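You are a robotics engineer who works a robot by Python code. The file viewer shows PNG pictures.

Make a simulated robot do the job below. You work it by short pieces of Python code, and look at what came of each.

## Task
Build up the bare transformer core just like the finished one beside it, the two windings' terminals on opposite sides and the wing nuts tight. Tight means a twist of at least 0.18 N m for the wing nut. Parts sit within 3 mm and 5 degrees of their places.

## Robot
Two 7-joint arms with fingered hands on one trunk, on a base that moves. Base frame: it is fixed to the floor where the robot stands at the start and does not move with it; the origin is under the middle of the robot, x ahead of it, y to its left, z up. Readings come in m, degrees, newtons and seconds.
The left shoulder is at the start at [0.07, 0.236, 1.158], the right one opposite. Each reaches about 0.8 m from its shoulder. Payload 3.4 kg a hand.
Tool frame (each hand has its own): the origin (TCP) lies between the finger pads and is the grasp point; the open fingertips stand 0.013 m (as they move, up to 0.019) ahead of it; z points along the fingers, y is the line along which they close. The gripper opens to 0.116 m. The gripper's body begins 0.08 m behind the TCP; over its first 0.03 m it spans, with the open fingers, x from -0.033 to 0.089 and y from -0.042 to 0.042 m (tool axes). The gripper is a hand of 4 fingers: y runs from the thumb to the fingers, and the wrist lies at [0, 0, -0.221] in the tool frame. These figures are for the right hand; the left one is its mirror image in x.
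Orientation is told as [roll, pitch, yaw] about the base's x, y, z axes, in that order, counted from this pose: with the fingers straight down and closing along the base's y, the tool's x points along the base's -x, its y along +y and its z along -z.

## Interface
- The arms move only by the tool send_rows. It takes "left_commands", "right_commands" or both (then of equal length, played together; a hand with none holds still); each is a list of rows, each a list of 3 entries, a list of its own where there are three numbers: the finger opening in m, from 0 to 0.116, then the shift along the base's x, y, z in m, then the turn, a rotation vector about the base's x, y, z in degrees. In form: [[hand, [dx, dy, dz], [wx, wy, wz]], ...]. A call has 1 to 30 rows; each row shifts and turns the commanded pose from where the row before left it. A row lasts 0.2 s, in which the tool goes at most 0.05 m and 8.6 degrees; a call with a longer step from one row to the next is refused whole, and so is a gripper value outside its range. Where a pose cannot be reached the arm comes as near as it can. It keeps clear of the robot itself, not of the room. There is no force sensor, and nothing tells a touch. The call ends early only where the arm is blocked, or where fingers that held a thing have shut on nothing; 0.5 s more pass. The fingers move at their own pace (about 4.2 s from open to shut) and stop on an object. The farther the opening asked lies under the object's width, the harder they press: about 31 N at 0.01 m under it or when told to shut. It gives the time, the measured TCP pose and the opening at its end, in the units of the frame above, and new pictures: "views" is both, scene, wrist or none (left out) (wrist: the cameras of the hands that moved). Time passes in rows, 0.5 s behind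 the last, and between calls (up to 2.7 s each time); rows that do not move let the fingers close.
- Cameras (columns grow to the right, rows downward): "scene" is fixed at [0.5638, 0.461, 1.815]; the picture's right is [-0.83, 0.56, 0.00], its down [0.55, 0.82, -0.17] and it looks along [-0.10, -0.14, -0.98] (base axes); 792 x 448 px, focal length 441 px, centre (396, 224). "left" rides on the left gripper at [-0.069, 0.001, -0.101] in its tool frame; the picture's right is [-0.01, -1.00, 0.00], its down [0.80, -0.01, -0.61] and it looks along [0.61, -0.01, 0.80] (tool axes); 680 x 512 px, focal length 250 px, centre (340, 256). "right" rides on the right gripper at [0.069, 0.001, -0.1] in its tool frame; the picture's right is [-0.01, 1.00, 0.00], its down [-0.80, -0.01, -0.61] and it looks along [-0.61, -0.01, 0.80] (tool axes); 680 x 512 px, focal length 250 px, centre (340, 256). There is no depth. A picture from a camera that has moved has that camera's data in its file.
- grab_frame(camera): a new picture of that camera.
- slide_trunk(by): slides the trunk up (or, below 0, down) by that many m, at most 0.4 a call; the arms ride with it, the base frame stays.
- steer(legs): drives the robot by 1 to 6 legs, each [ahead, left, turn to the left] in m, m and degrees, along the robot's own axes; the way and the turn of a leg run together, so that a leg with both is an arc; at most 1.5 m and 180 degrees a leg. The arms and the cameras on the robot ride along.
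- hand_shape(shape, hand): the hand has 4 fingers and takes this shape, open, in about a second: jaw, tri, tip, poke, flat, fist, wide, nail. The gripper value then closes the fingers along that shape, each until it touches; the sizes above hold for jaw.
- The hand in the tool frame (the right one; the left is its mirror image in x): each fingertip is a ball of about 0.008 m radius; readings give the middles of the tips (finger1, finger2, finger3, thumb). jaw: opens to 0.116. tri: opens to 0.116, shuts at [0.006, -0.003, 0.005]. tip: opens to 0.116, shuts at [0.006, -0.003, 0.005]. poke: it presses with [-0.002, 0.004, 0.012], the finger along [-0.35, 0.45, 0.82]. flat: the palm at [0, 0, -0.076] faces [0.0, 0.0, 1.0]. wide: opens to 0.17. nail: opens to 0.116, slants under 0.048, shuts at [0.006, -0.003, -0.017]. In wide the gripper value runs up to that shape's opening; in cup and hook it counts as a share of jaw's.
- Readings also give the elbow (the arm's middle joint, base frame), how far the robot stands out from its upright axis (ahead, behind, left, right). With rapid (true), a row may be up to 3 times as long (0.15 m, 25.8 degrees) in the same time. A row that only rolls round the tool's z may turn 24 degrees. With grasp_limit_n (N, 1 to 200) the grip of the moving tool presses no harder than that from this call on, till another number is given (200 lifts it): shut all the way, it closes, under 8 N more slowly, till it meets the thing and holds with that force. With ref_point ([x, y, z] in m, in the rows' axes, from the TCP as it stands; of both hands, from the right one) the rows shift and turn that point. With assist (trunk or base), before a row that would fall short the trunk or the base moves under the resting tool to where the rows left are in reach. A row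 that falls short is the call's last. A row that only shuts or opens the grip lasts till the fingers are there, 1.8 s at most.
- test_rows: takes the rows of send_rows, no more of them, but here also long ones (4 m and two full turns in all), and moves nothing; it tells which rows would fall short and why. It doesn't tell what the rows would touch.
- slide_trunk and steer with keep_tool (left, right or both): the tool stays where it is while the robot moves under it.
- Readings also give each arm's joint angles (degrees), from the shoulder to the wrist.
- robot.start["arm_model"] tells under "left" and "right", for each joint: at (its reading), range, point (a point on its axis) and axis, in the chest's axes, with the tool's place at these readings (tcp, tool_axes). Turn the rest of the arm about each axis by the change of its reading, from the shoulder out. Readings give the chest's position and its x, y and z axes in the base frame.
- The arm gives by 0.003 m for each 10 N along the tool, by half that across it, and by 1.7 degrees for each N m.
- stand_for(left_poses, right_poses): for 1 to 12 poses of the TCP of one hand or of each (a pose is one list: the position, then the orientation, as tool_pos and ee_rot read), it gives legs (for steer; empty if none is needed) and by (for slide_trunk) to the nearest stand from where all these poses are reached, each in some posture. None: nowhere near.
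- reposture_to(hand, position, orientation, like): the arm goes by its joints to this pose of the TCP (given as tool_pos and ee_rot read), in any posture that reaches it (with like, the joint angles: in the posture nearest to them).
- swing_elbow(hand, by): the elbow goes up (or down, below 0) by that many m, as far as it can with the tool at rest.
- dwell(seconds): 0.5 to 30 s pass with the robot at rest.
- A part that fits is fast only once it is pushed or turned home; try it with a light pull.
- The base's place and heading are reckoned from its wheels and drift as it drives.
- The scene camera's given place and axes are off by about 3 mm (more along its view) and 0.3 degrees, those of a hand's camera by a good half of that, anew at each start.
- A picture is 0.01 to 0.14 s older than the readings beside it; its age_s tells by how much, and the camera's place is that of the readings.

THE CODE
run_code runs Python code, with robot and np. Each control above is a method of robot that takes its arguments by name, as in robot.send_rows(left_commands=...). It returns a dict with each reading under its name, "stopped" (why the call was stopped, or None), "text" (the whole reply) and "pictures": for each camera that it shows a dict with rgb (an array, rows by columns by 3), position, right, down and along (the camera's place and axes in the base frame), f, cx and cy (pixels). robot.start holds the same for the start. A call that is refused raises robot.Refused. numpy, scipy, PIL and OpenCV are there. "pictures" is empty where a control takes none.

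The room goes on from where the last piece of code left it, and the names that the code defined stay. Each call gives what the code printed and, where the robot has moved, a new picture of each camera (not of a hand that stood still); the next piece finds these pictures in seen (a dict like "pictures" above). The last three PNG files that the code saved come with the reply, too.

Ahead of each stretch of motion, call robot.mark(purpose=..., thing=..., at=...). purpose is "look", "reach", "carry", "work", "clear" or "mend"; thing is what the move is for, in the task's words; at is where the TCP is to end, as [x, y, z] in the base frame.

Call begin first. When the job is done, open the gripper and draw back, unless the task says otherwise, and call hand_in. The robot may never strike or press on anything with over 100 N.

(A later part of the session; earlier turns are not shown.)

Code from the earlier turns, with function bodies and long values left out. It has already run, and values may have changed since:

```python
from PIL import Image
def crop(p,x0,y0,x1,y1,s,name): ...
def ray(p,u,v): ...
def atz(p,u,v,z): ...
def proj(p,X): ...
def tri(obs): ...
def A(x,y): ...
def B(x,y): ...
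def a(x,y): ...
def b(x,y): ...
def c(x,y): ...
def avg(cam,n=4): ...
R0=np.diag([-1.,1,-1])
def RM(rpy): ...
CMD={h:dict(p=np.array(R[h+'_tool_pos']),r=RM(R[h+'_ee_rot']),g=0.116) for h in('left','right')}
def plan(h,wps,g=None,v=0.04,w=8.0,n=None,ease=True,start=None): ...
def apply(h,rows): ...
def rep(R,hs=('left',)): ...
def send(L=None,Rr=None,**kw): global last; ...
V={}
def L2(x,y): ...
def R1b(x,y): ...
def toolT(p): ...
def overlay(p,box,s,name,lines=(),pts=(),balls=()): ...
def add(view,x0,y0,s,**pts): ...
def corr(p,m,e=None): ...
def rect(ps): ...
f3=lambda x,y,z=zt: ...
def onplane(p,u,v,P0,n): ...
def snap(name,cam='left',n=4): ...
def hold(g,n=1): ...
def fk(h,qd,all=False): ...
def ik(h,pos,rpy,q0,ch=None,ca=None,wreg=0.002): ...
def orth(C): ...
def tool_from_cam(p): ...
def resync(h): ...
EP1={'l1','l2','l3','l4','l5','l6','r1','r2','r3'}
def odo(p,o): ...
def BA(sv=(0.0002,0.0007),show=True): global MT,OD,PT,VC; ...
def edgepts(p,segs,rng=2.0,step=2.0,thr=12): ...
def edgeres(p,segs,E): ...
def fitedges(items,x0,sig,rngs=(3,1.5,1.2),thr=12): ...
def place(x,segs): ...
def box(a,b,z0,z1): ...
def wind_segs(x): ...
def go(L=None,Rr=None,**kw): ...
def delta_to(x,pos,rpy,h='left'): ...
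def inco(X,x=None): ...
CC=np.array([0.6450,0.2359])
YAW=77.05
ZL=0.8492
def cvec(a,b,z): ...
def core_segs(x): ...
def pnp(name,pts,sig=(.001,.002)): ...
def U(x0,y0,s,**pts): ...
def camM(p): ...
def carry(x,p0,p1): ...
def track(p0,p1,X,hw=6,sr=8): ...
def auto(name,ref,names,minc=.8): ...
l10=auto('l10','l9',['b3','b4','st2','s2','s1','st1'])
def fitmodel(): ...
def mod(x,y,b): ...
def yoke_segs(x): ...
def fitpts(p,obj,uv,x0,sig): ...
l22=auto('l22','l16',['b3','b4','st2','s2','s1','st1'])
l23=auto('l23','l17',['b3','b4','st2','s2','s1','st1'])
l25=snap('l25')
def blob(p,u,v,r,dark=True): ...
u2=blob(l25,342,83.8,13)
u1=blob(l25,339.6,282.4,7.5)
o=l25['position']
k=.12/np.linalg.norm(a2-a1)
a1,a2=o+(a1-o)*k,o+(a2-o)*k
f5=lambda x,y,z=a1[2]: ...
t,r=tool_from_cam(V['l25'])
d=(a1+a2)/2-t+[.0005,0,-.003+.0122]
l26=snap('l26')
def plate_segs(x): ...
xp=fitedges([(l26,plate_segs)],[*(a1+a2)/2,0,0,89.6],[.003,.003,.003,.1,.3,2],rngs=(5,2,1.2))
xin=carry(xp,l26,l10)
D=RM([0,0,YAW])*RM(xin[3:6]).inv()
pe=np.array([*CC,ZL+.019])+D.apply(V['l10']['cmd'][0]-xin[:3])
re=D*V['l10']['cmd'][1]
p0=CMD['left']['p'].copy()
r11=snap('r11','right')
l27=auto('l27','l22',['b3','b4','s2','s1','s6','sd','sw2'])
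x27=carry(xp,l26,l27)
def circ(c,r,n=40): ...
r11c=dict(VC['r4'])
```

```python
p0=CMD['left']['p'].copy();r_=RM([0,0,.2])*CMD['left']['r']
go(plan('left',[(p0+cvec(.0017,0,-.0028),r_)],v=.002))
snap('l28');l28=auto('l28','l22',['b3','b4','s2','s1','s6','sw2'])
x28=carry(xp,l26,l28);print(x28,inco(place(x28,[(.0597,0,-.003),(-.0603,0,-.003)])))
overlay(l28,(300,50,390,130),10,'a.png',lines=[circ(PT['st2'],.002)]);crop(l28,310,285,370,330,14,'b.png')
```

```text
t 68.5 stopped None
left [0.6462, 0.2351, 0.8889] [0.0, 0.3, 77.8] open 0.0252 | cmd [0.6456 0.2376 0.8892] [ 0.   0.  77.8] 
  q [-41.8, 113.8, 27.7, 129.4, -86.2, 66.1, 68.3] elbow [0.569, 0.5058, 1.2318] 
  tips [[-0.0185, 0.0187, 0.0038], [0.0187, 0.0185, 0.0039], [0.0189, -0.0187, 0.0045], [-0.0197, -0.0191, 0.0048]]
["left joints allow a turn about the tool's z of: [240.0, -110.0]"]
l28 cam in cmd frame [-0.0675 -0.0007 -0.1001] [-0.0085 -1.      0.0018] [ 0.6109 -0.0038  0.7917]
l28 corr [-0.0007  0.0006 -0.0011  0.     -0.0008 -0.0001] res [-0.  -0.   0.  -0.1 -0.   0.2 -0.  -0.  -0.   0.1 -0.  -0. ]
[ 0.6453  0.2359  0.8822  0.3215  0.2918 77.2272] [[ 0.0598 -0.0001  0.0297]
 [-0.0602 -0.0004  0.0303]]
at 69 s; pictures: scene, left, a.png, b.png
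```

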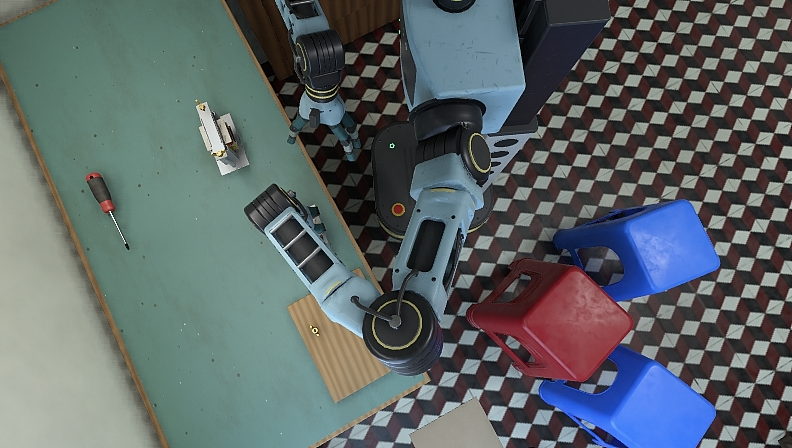

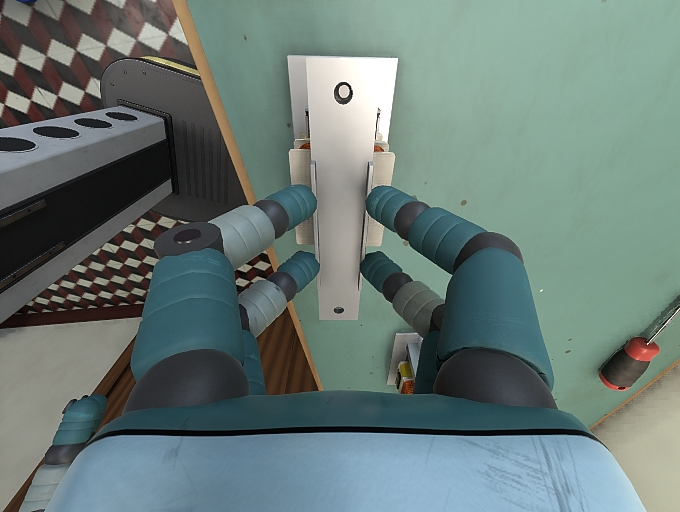

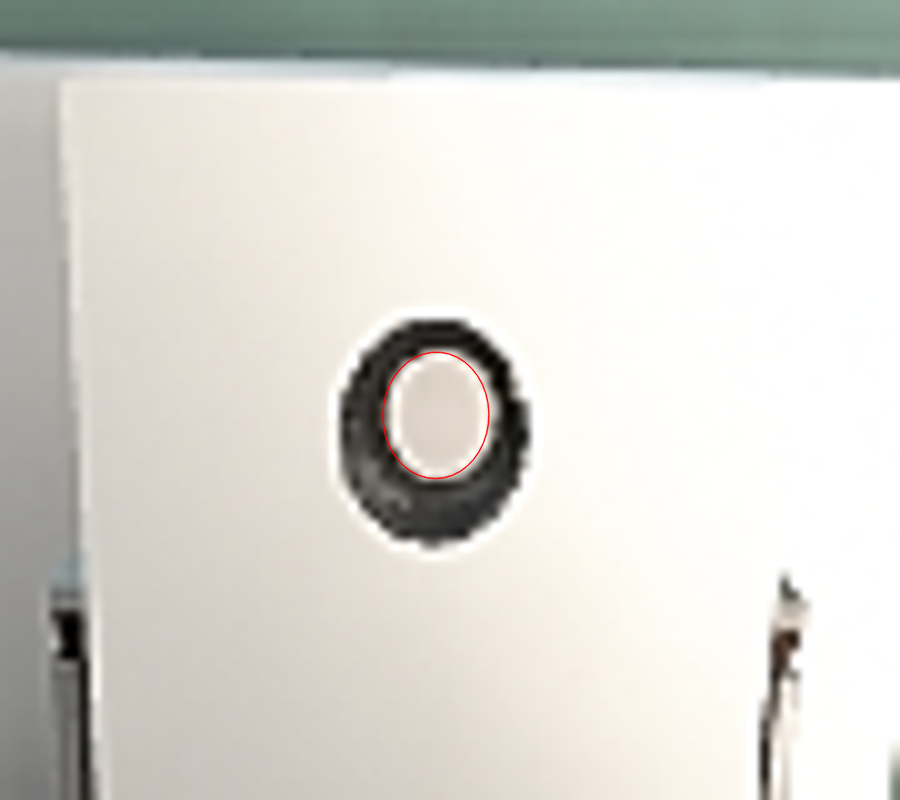

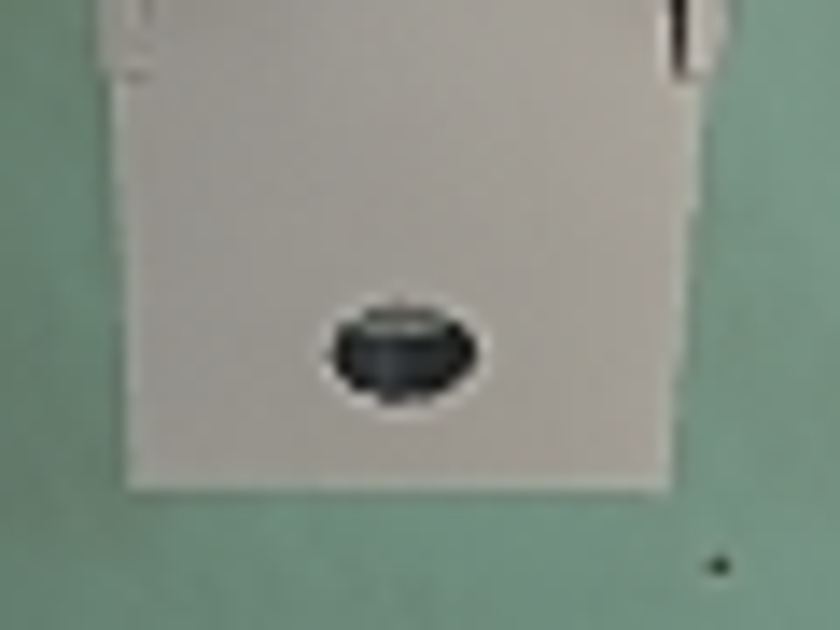

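```python
go(plan('left',[(CMD['left']['p']+cvec(.0001,.0001,-.0138),None)],v=.003))
snap('l29');l29=auto('l29','l22',['b3','b4','s2','s1','s6','sw2'])
x29=fitedges([(l29,plate_segs)],carry(xp,l26,l29),[.003,.003,.003,.1,.5,2],rngs=(3,1.2));print(x29,inco(place(x29,[(.0597,0,-.003),(-.0603,0,-.003)])))
crop(l29,250,40,430,350,4,'a.png')
r12=snap('r12','right');crop(r12,280,185,420,345,7,'b.png')
```

```text
t 70.0 stopped None
left [0.647, 0.2378, 0.8787] [0.0, 0.3, 77.9] open 0.0253 | cmd [0.6455 0.2377 0.8754] [ 0.   0.  77.8] 
  q [-43.9, 114.7, 27.1, 128.8, -87.8, 63.8, 68.9] elbow [0.5724, 0.5038, 1.2331] 
  tips [[-0.0185, 0.0187, 0.0038], [0.0187, 0.0185, 0.0039], [0.0189, -0.0187, 0.0045], [-0.0197, -0.0191, 0.0048]]
["left joints allow a turn about the tool's z of: [240.0, -100.0]"]
l29 cam in cmd frame [-0.0678 -0.0017 -0.1015] [-0.0126 -1.     -0.0003] [ 0.6091 -0.0078  0.7931]
l29 corr [-0.0016  0.0005 -0.0014 -0.0004 -0.0018  0.0011] res [ 0.  -0.   0.  -0.1 -0.1  0.1 -0.   0.   0.   0.1 -0.1  0.1]
 n [127] rms [0.24]
[ 0.6458  0.2367  0.8703  0.1924  0.2298 77.3369] [[ 0.0607 -0.0003  0.0179]
 [-0.0593 -0.0009  0.0183]]
r12 cam in cmd frame [ 0.0695 -0.0007 -0.1018] [-0.0111  0.9999  0.    ] [-0.609  -0.0068  0.7932]
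at 70 s; pictures: scene, left, a.png, b.png
```

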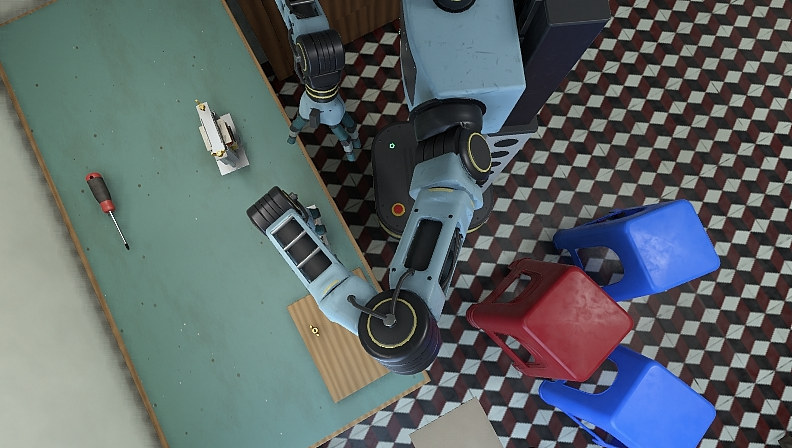

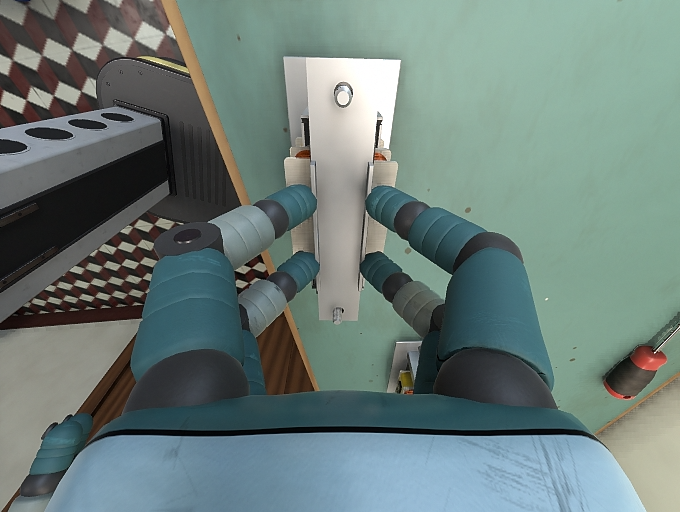

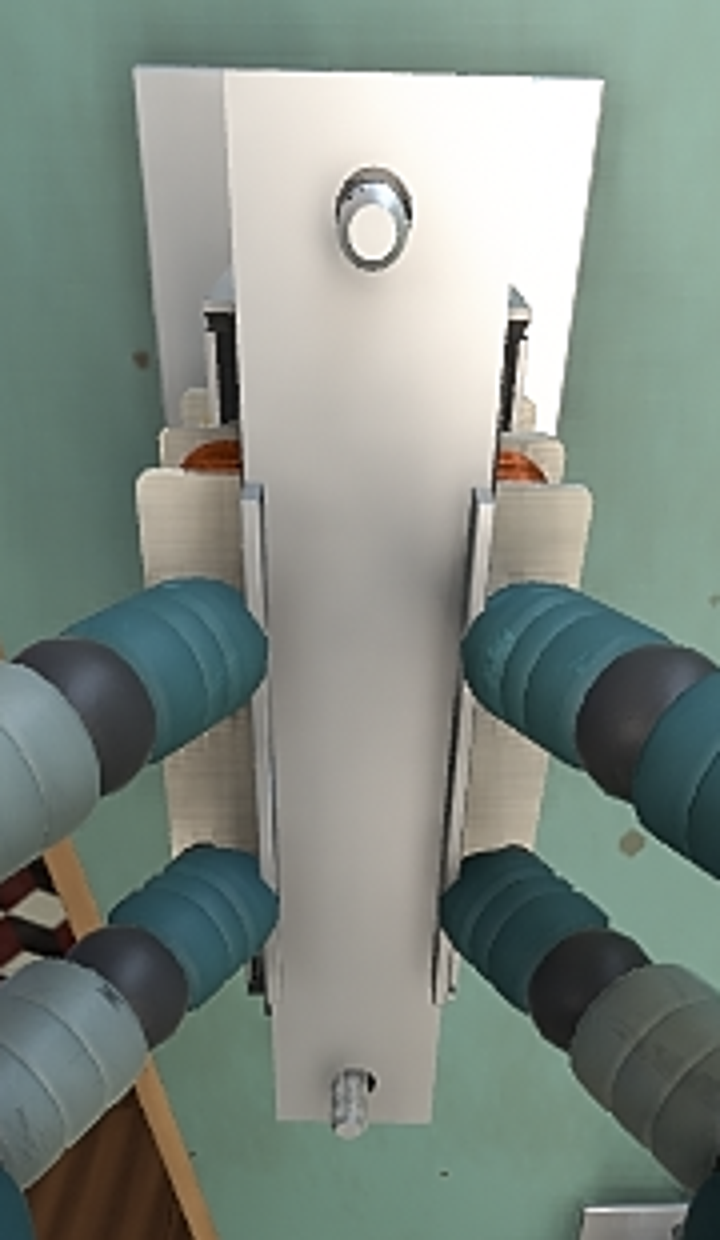

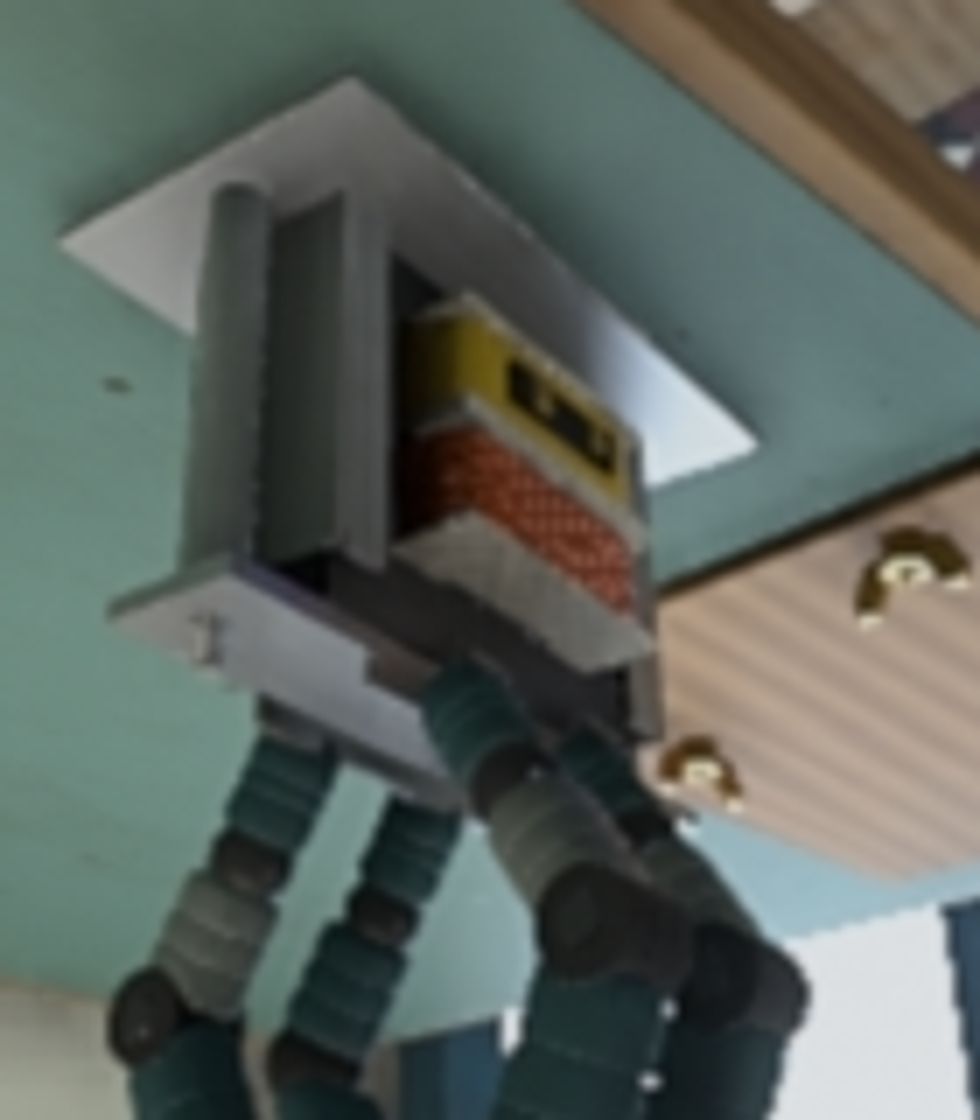

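```python
def tile(items,name):
    ims=[np.array(Image.fromarray(p['rgb']).crop((int(u-r),int(v-r),int(u-r)+2*r,int(v-r)+2*r)).resize((640,640),Image.BICUBIC)) for p,u,v,r in items]
    Image.fromarray(np.hstack(ims)).save(name)
tile([(V['l15'],578,187,40),(V['l14'],546,168,40)],'a.png')
tile([(V['l15'],353,298,32),(V['l5'],92,245,40)],'b.png')
tile([(V['l21'],300,350,32),(V['r2'],75,255,32)],'c.png')
```

```text
at 70 s; pictures: a.png, b.png, c.png
```

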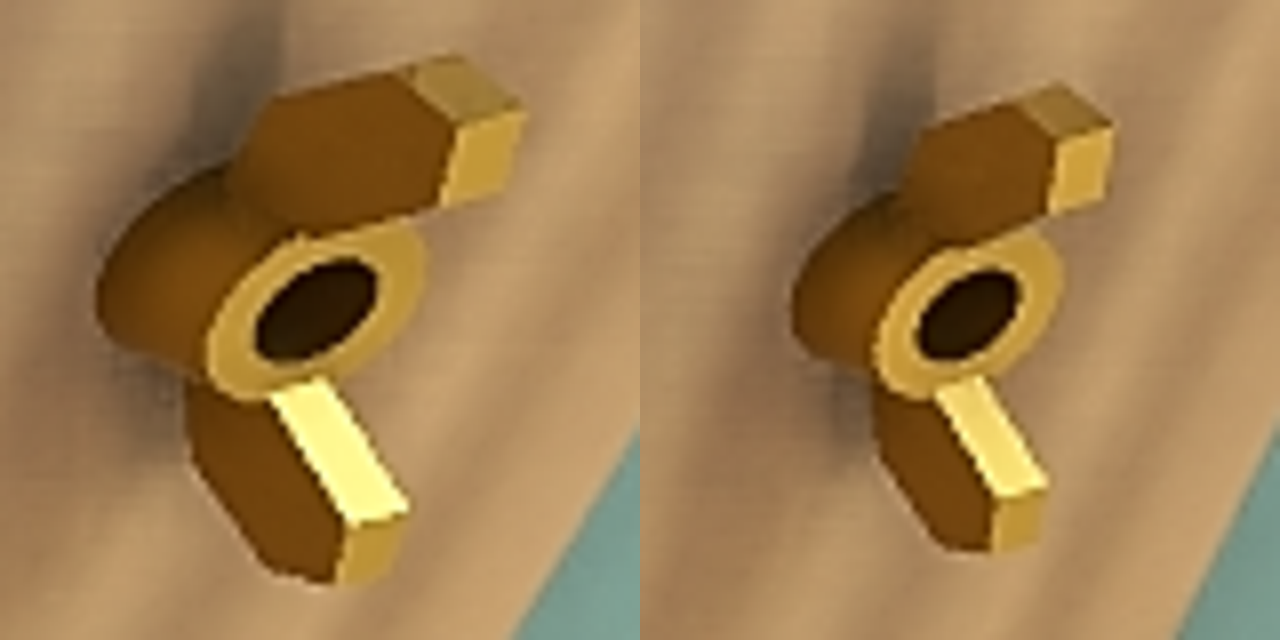

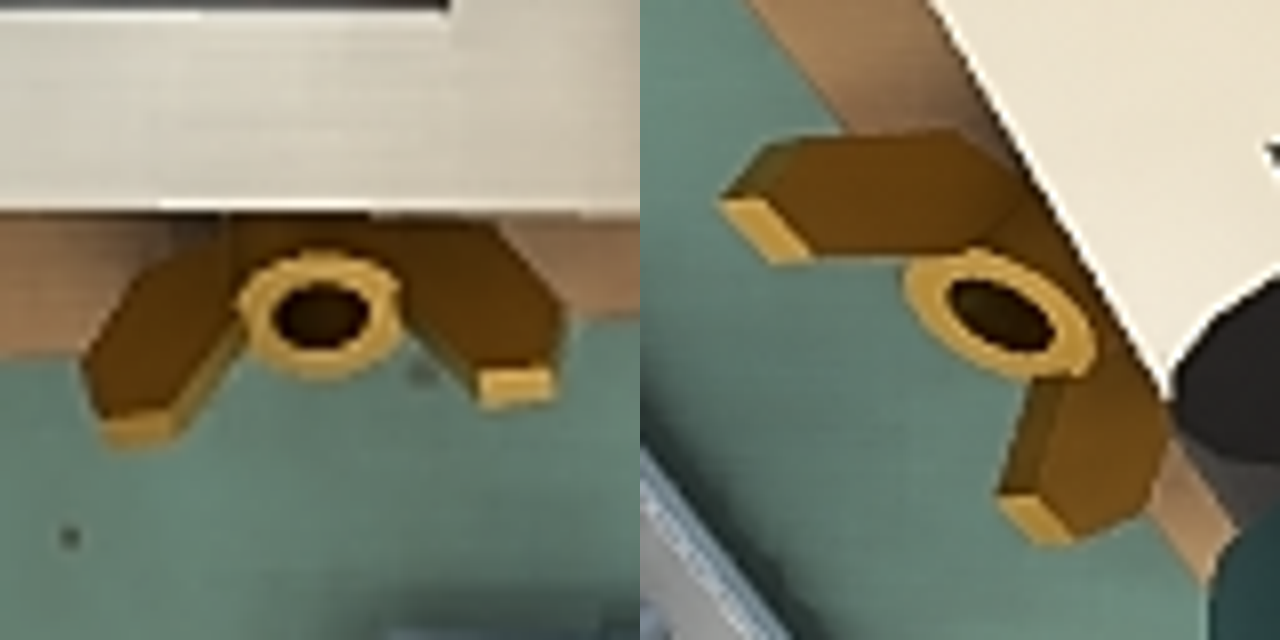

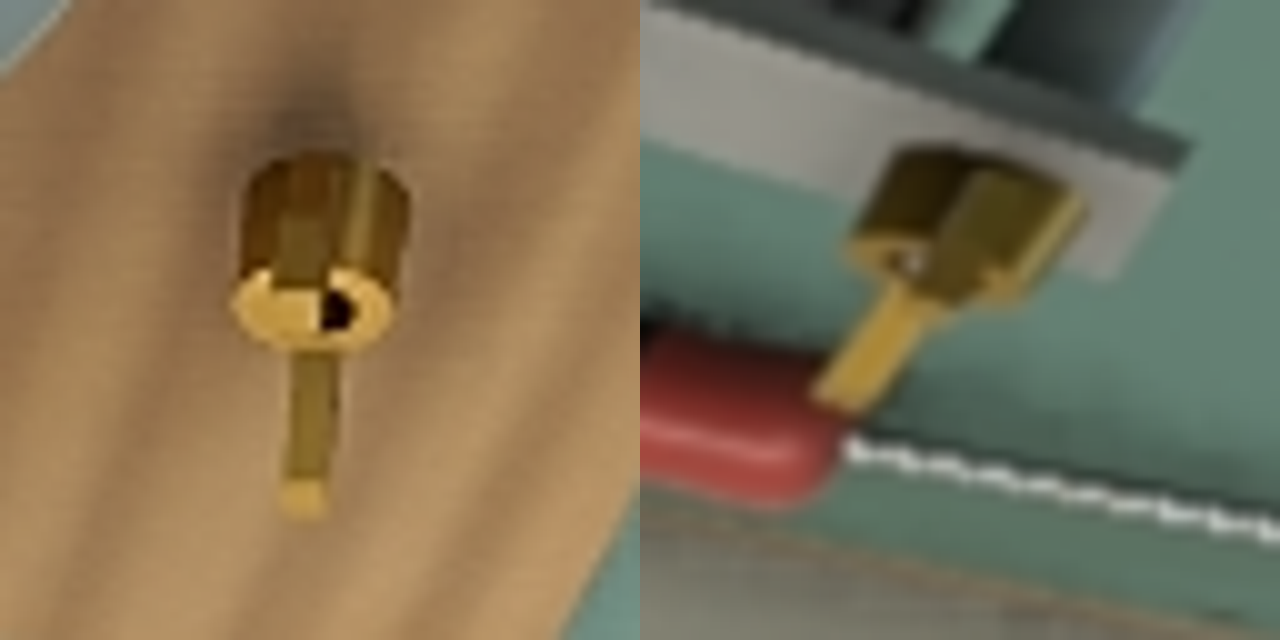

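```python
add('l15',538,147,8,n2=(316,309),n2a=(484,158),n2b=(370,550))
add('l14',506,128,8,n2=(328,315),n2a=(442,169),n2b=(378,521))
add('l21',268,318,10,n2=(314,310),n2b=(304,498),n2a=(299,303))
add('l15',321,266,10,n1=(320,315),n1a=(137,430),n1b=(516,387),s1=(70,537),s3=(423,374))
add('l5',52,205,8,n1=(360,316),n1a=(126,230),n1b=(398,518));EP1.add('l5')
add('l3',0,125,5,n1a=(631,381));add('l3',240,270,6,n2a=(260,289),n2b=(119,315))
add('l14',200,120,4,n1a=(551,653),n1b=(686,634));add('l2',310,240,8,n1a=(222,119),n1b=(367,120))
add('l25',240,70,5,n2=(907,932),sw=(593,1292));add('l25',0,0,1,h1=tuple(u1),h2=tuple(u2))
PT0=dict(PT);VC0=dict(VC);MT0=dict(MT)
BA(sv=(0.0006,0.001),show=False)
PTn=dict(PT);VCn=dict(VC);MTn=MT
PT={**PTn,**PT0};VC={**VCn,**VC0};MT=MT0
for n in('n1','n1a','n1b','n2','n2a','n2b','st1','st2'): print(n,PTn[n],PT0.get(n))
for n in('n1','n2'):
    d=PTn[n+'b']-PTn[n+'a'];print(np.linalg.norm(d),np.degrees(np.arctan2(d[1],d[0])))
d=PTn['n2a']-PTn['n2b'];d[2]=0;d/=np.linalg.norm(d);nn=np.array([-d[1],d[0],0]);c=PTn['n2'];p=VCn['l15']
for x,y in((226,180),(272,98),(392,72),(457,127),(440,205),(300,232),(268,398),(345,523),(335,585),(270,570),(190,452),(188,390)):
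    X=onplane(p,538+x/8,147+y/8,c+nn*.0017,nn)-c;print(round(X@d,4),round(X[2],4))
print('thick',np.linalg.norm(atz(p,538+457/8,147+127/8,PTn['n2a'][2])-atz(p,538+527/8,147+108/8,PTn['n2a'][2])))
overlay(p,(538,147,618,227),10,'a.png',lines=[circ(c,.006),circ(c,.0033),circ(c-[0,0,.009],.0065)])
```

```text
mount {'left': array([-0.0007,  0.0008,  0.0006,  0.0022, -0.0006,  0.0011]), 'right': array([ 0.0014,  0.0001,  0.0011, -0.0001, -0.0015,  0.0005])} odo [-0.0006  0.0009 -0.0016]
l1 rms 0.25 worst yh1 [0.6 0.4] [-0.0005 -0.0004  0.0001  0.0004  0.0001 -0.0008]
l14 rms 0.15 worst b3 [0.4 0. ] [-0.0007 -0.0001 -0.0007 -0.0004  0.     -0.0006]
l15 rms 0.13 worst n2 [0.1 0.3] [-0.0005  0.0003  0.0006 -0.0001 -0.0003  0.0001]
l2 rms 0.24 worst b3 [-0.3 -0.9] [ 0.0003 -0.0004  0.0005  0.0007  0.0002 -0.0001]
l21 rms 0.20 worst n2a [0.1 0.3] [ 0.0008 -0.0003  0.0003  0.0003  0.0003 -0.0001]
l25 rms 0.04 worst sw [-0.  -0.1] [-0.0006 -0.0003  0.0004  0.0002 -0.0003 -0.    ]
l3 rms 0.15 worst n2b [-0.5  0.3] [ 0.0011 -0.0002 -0.0007  0.0002  0.      0.0008]
l4 rms 0.07 worst yh2 [-0.  -0.2] [-0.0002  0.0005 -0.0002 -0.0003 -0.     -0.0001]
l5 rms 0.12 worst n1b [-0.2  0. ] [-0.0008 -0.     -0.0008 -0.     -0.0005  0.    ]
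l6 rms 0.09 worst o1 [-0.   0.2] [ 0.0002  0.0005  0.0006 -0.0001  0.      0.    ]
l7 rms 0.25 worst c2 [-0.8 -0.1] [ 0.0004  0.0007 -0.0003 -0.0003  0.      0.0013]
l8 rms 0.17 worst c1 [-0.4  0.3] [ 0.0007 -0.      0.0001 -0.0002  0.0003 -0.0001]
r1 rms 0.19 worst k1 [0.  0.8] [ 0.0003 -0.     -0.0002  0.0003  0.0003 -0.0001]
r2 rms 0.20 worst b3 [-0.3  0.3] [-0.0002 -0.0008  0.0006  0.0005 -0.0004  0.    ]
r4 rms 0.21 worst c1 [0.5 0. ] [ 0.0001  0.0009 -0.0002 -0.0009 -0.0001  0.0001]
n1 [0.6295 0.3675 0.7975] [0.6289 0.3674 0.7975]
n1a [0.6173 0.3674 0.8054] None
n1b [0.6417 0.367  0.8052] None
n2 [0.7469 0.4234 0.7974] [0.7463 0.4237 0.7971]
n2a [0.7456 0.4354 0.805 ] None
n2b [0.7485 0.4113 0.8054] None
st1 [0.6319 0.1777 0.8785] [0.6319 0.1777 0.8786]
st2 [0.6589 0.2943 0.878 ] [0.6586 0.2943 0.878 ]
0.024404803741512774 -0.8683478847174954
0.024252512070012847 -83.1590421750501
0.0064 -0.0069
0.0121 -0.0049
0.0158 0.0028
0.0143 0.0077
0.0101 0.008
0.0054 -0.0005
-0.0051 0.0002
-0.0099 0.008
-0.0139 0.0085
-0.0156 0.0037
-0.0113 -0.0047
-0.0075 -0.0061
thick 0.003219879897521222
at 70 s; pictures: a.png
```

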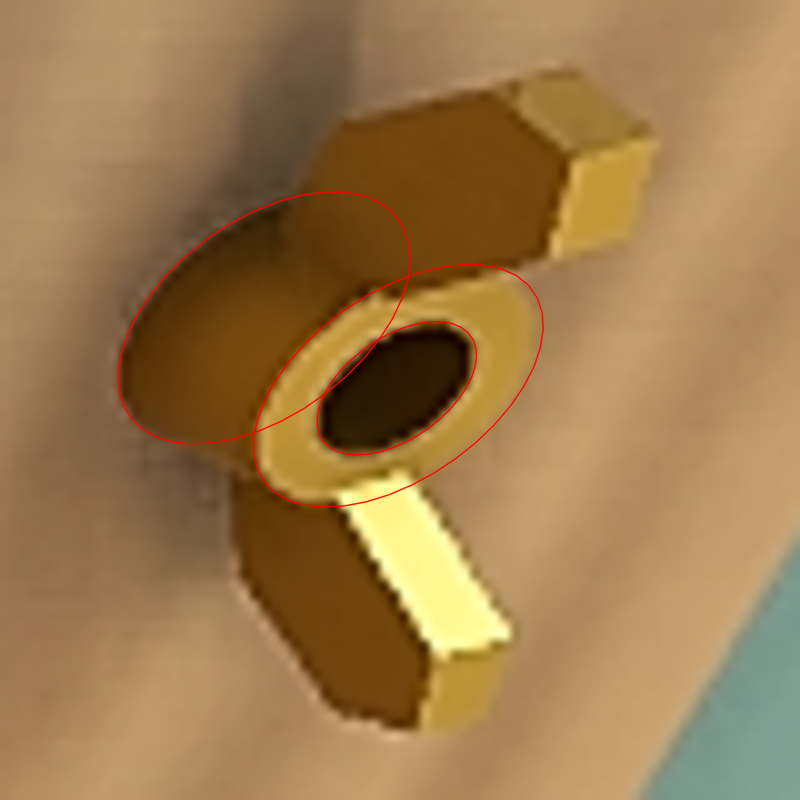

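```python
N1=PT['n1'].copy();N2=PT['n2'].copy()
robot.mark(purpose='clear',thing='clamp bar',at=[CC[0],CC[1],0.91])
p0=CMD['left']['p'].copy()
go(hold(0.038,1)+plan('left',[(p0+cvec(0,0,.02),None),(p0+cvec(.015,0,.034),None)],g=0.038,v=.015))
snap('l30');l30=auto('l30','l24',['b3','b4','s2','s1','s6','sw2'])
r13=snap('r13','right')
robot.mark(purpose='reach',thing='first wing nut',at=[N1[0],N1[1],0.8045])
go(plan('left',[([.635,.345,.895],[0,0,150]),([N1[0],N1[1],.86],[0,0,179.1]),([N1[0],N1[1],.828],[0,0,179.1])],g=.02,v=[.03,.02,.012]))
l31=snap('l31');crop(l31,260,150,420,310,7,'a.png')
crop(l30,265,70,415,330,5,'c.png');crop(r13,280,185,420,345,7,'b.png')
```

```text
t 72.1 stopped None
left [0.6484, 0.2518, 0.9106] [0.2, 0.4, 77.8] open 0.0394 | cmd [0.6489 0.2523 0.9094] [ 0.   0.  77.8] 
  q [-35.0, 108.2, 25.4, 130.4, -85.4, 71.9, 64.8] elbow [0.5573, 0.5268, 1.2216] 
  tips [[-0.0194, 0.0269, 0.004], [0.0194, 0.0271, 0.0035], [0.0193, -0.0272, 0.0033], [-0.0189, -0.0271, 0.0043]]
["left joints allow a turn about the tool's z of: [230.0, -110.0]"]
l30 cam in cmd frame [-0.0675 -0.0006 -0.1008] [-0.009  -0.9999  0.0021] [ 0.6103 -0.0038  0.7921]
l30 corr [-0.0034 -0.001  -0.0026 -0.009   0.0134 -0.0003] res [ 0.2  0.3 -0.9  0.9 -0.3 -0.7  0.4 -0.2 -1.2 -2.   2.   1.7]
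r13 cam in cmd frame [ 0.0693 -0.0012 -0.1015] [-0.0115  0.9999 -0.0007] [-0.6089 -0.0065  0.7933]
t 75.9 stopped None
left [0.6301, 0.366, 0.8296] [-0.1, -0.1, 179.0] open 0.0189 | cmd [0.6289 0.3674 0.828 ] [  0.    0.  179.1] 
  q [-41.6, 56.7, 29.9, 133.1, -118.9, 95.2, 139.0] elbow [0.4161, 0.5815, 1.0387] 
  tips [[-0.0188, 0.0181, 0.0052], [0.0189, 0.0177, 0.0051], [0.0188, -0.0183, 0.0044], [-0.0186, -0.0184, 0.0054]]
["left joints allow a turn about the tool's z of: [310.0, -50.0]"]
l31 cam in cmd frame [-0.0674  0.0025 -0.1013] [-0.0083 -1.     -0.0039] [ 0.6054 -0.0082  0.7958]
at 76 s; pictures: scene, left, a.png, c.png, b.png
```

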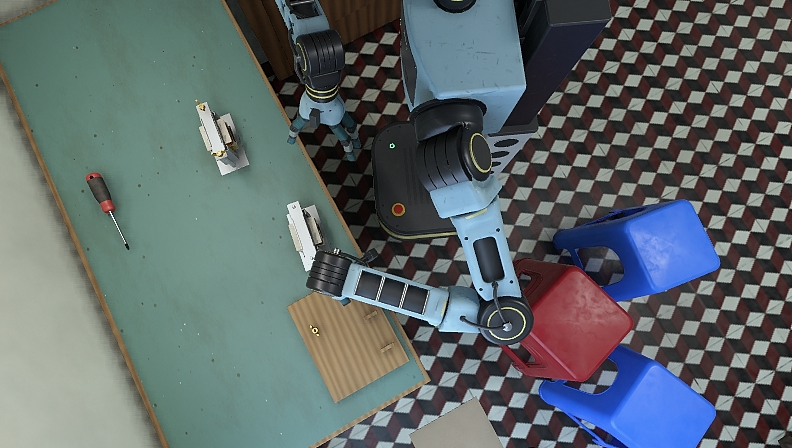

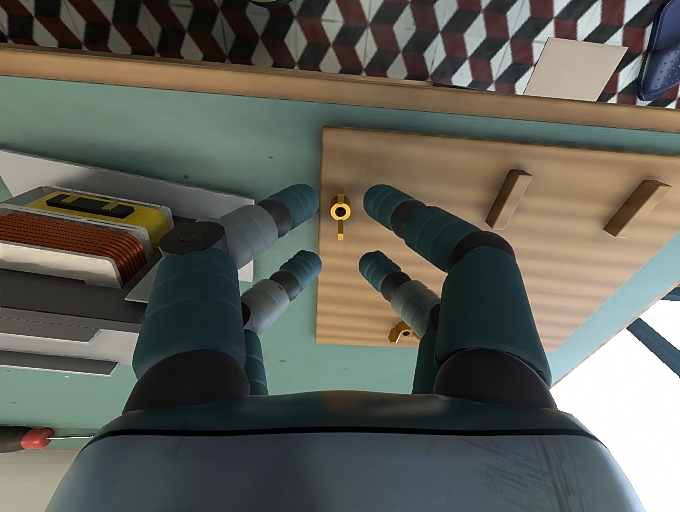

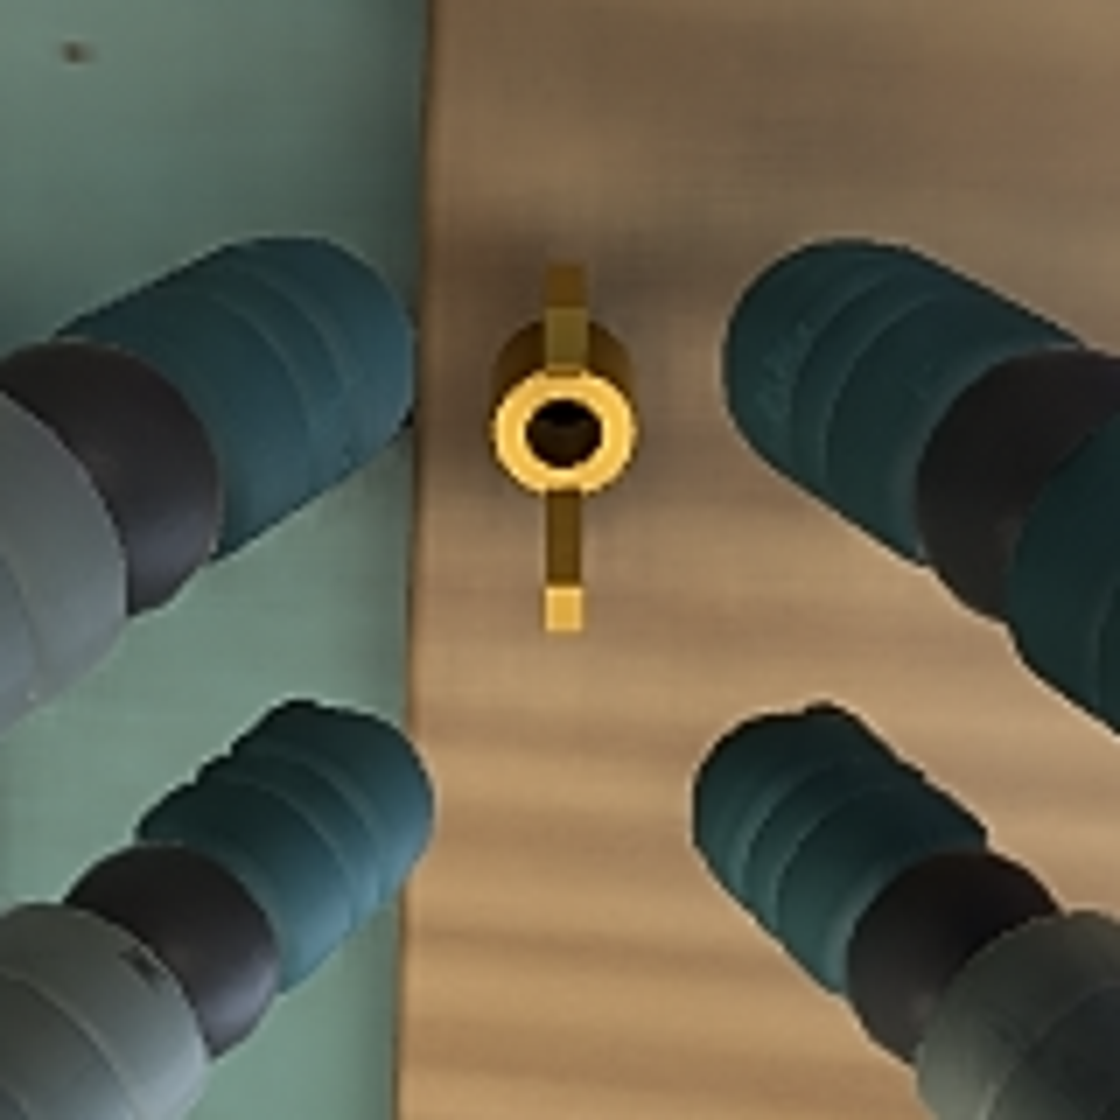

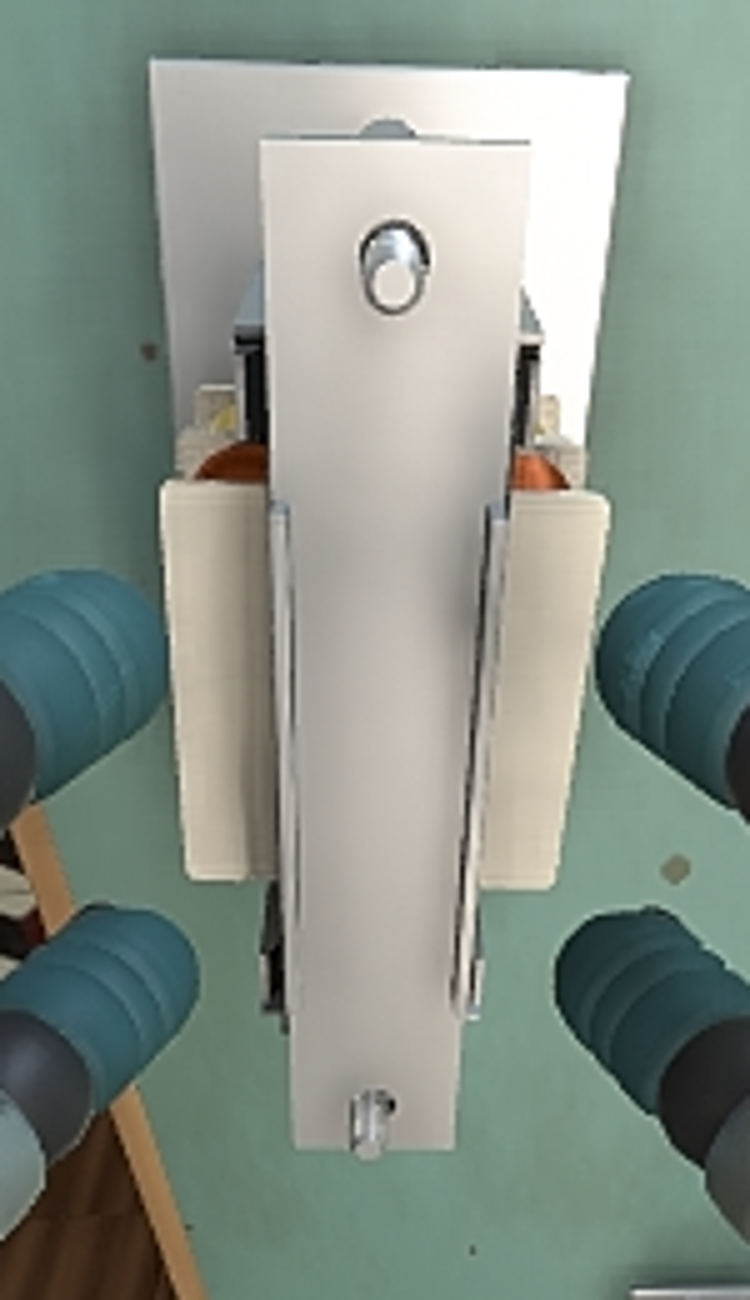

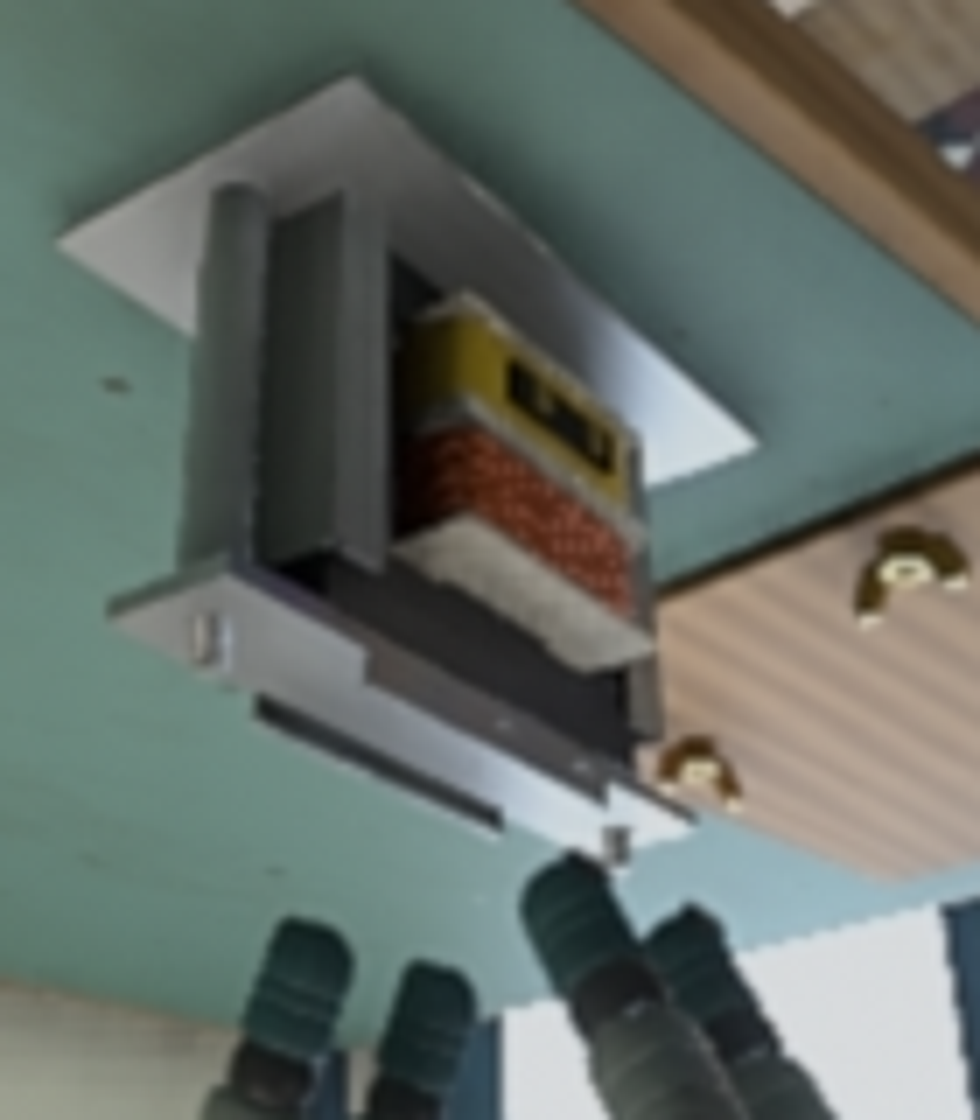

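```python
def toolframe(name):
    t,r=tool_from_cam(V[name]);return t,r.as_matrix()@R0
t,M=toolframe('l31');o=M.T@(l31['position']-t)
dn=M.T@ray(l31,260+568/7,150+352/7)[1];df=M.T@ray(l31,260+563.5/7,150+803/7)[1];dn/=dn[2];df/=df[2];k=.038/(df[0]-dn[0]);print('finger pairs',o+k*dn,o+k*df)
n_=atz(l31,260+564/7,150+433/7,.7975);print('nut',n_,M.T@(n_-t),t)
l31p=pnp('l31',[(PTn['n1'],260+564/7,150+433/7),(PTn['n1b'],260+563/7,150+608/7),(PTn['s1'],260+74/7,150+51/7),(PTn['sw'],*track(VCn['l14'],l31,PTn['sw'])[0]),(PTn['b3'],253.5,198.5),(PTn['n2'],405.5,333.5)])
print(l31p['position']-l31['position'])
```

```text
finger pairs [-0.0183  0.0001  0.0057] [0.0197 0.     0.0057]
nut [0.6303 0.3658 0.7975] [0.0005 0.0002 0.031 ] [0.6299 0.3659 0.8285]
l31 corr [ 0.0024 -0.0008 -0.0014 -0.0034 -0.0078  0.0027] res [ 0.6 -0.4  0.2 -0.6  0.9  0.3 -5.3  0.2  1.   1.1  1.7 -0.7]
[-0.0015  0.0024  0.0007]
at 76 s; pictures: none, as the robot has not moved
```

```python
go(plan('left',[(CMD['left']['p']+[0,0,-.024],None)],v=.007))
l32=snap('l32');t,M=toolframe('l32')
ub=blob(l32,*proj(l32,n_),9);print(ub,M.T@(atz(l32,*ub,.7975)-t))
e_=M.T@(atz(l32,*ub,.7975)-t)-[.0006,0,.007]
assert np.abs(e_).max()<.002
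rows=([[.02,(M@e_).tolist(),[0,0,0]]] if np.abs(e_).max()>.0007 else [])+hold(0.0,2)
go(rows,grasp_limit_n=20)
l33=snap('l33');crop(l32,280,170,400,310,7,'a.png');crop(l33,280,170,400,310,7,'b.png')
r14=snap('r14','right');crop(r14,380,230,450,320,10,'c.png')
```

```text
t 77.3 stopped None
left [0.6304, 0.3666, 0.8055] [-0.1, -0.1, 179.0] open 0.0189 | cmd [0.6289 0.3674 0.804 ] [  0.    0.  179.1] 
  q [-41.3, 56.8, 25.3, 130.7, -121.9, 91.3, 138.7] elbow [0.4112, 0.5803, 1.0375] 
  tips [[-0.0188, 0.0181, 0.0052], [0.0189, 0.0177, 0.0051], [0.0188, -0.0183, 0.0044], [-0.0186, -0.0184, 0.0054]]
["left joints allow a turn about the tool's z of: [310.0, -50.0]"]
l32 cam in cmd frame [-0.0666  0.0027 -0.1012] [-0.008  -1.     -0.0049] [ 0.6052 -0.0088  0.7959]
[342.0202 232.5628] [-0.0003 -0.0005  0.0069]
t 78.8 stopped None
left [0.6287, 0.3662, 0.8051] [-0.1, -0.1, 179.0] open 0.0001 | cmd [0.628  0.3679 0.8041] [  0.    0.  179.1] 
  q [-41.7, 56.6, 25.7, 130.9, -122.0, 91.3, 138.6] elbow [0.4117, 0.5818, 1.0379] 
  tips [[-0.0186, 0.0058, 0.0039], [0.0192, 0.0062, 0.005], [0.0188, -0.0071, 0.004], [-0.0188, -0.0025, 0.0034]]
["left joints allow a turn about the tool's z of: [310.0, -50.0]"]
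l33 cam in cmd frame [-0.0667  0.0022 -0.101 ] [-0.0072 -1.     -0.0028] [ 0.6053 -0.0067  0.796 ]
r14 cam in cmd frame [ 0.0692 -0.001  -0.1015] [-0.0115  0.9999 -0.0004] [-0.6086 -0.0067  0.7935]
at 79 s; pictures: scene, left, a.png, b.png, c.png
```

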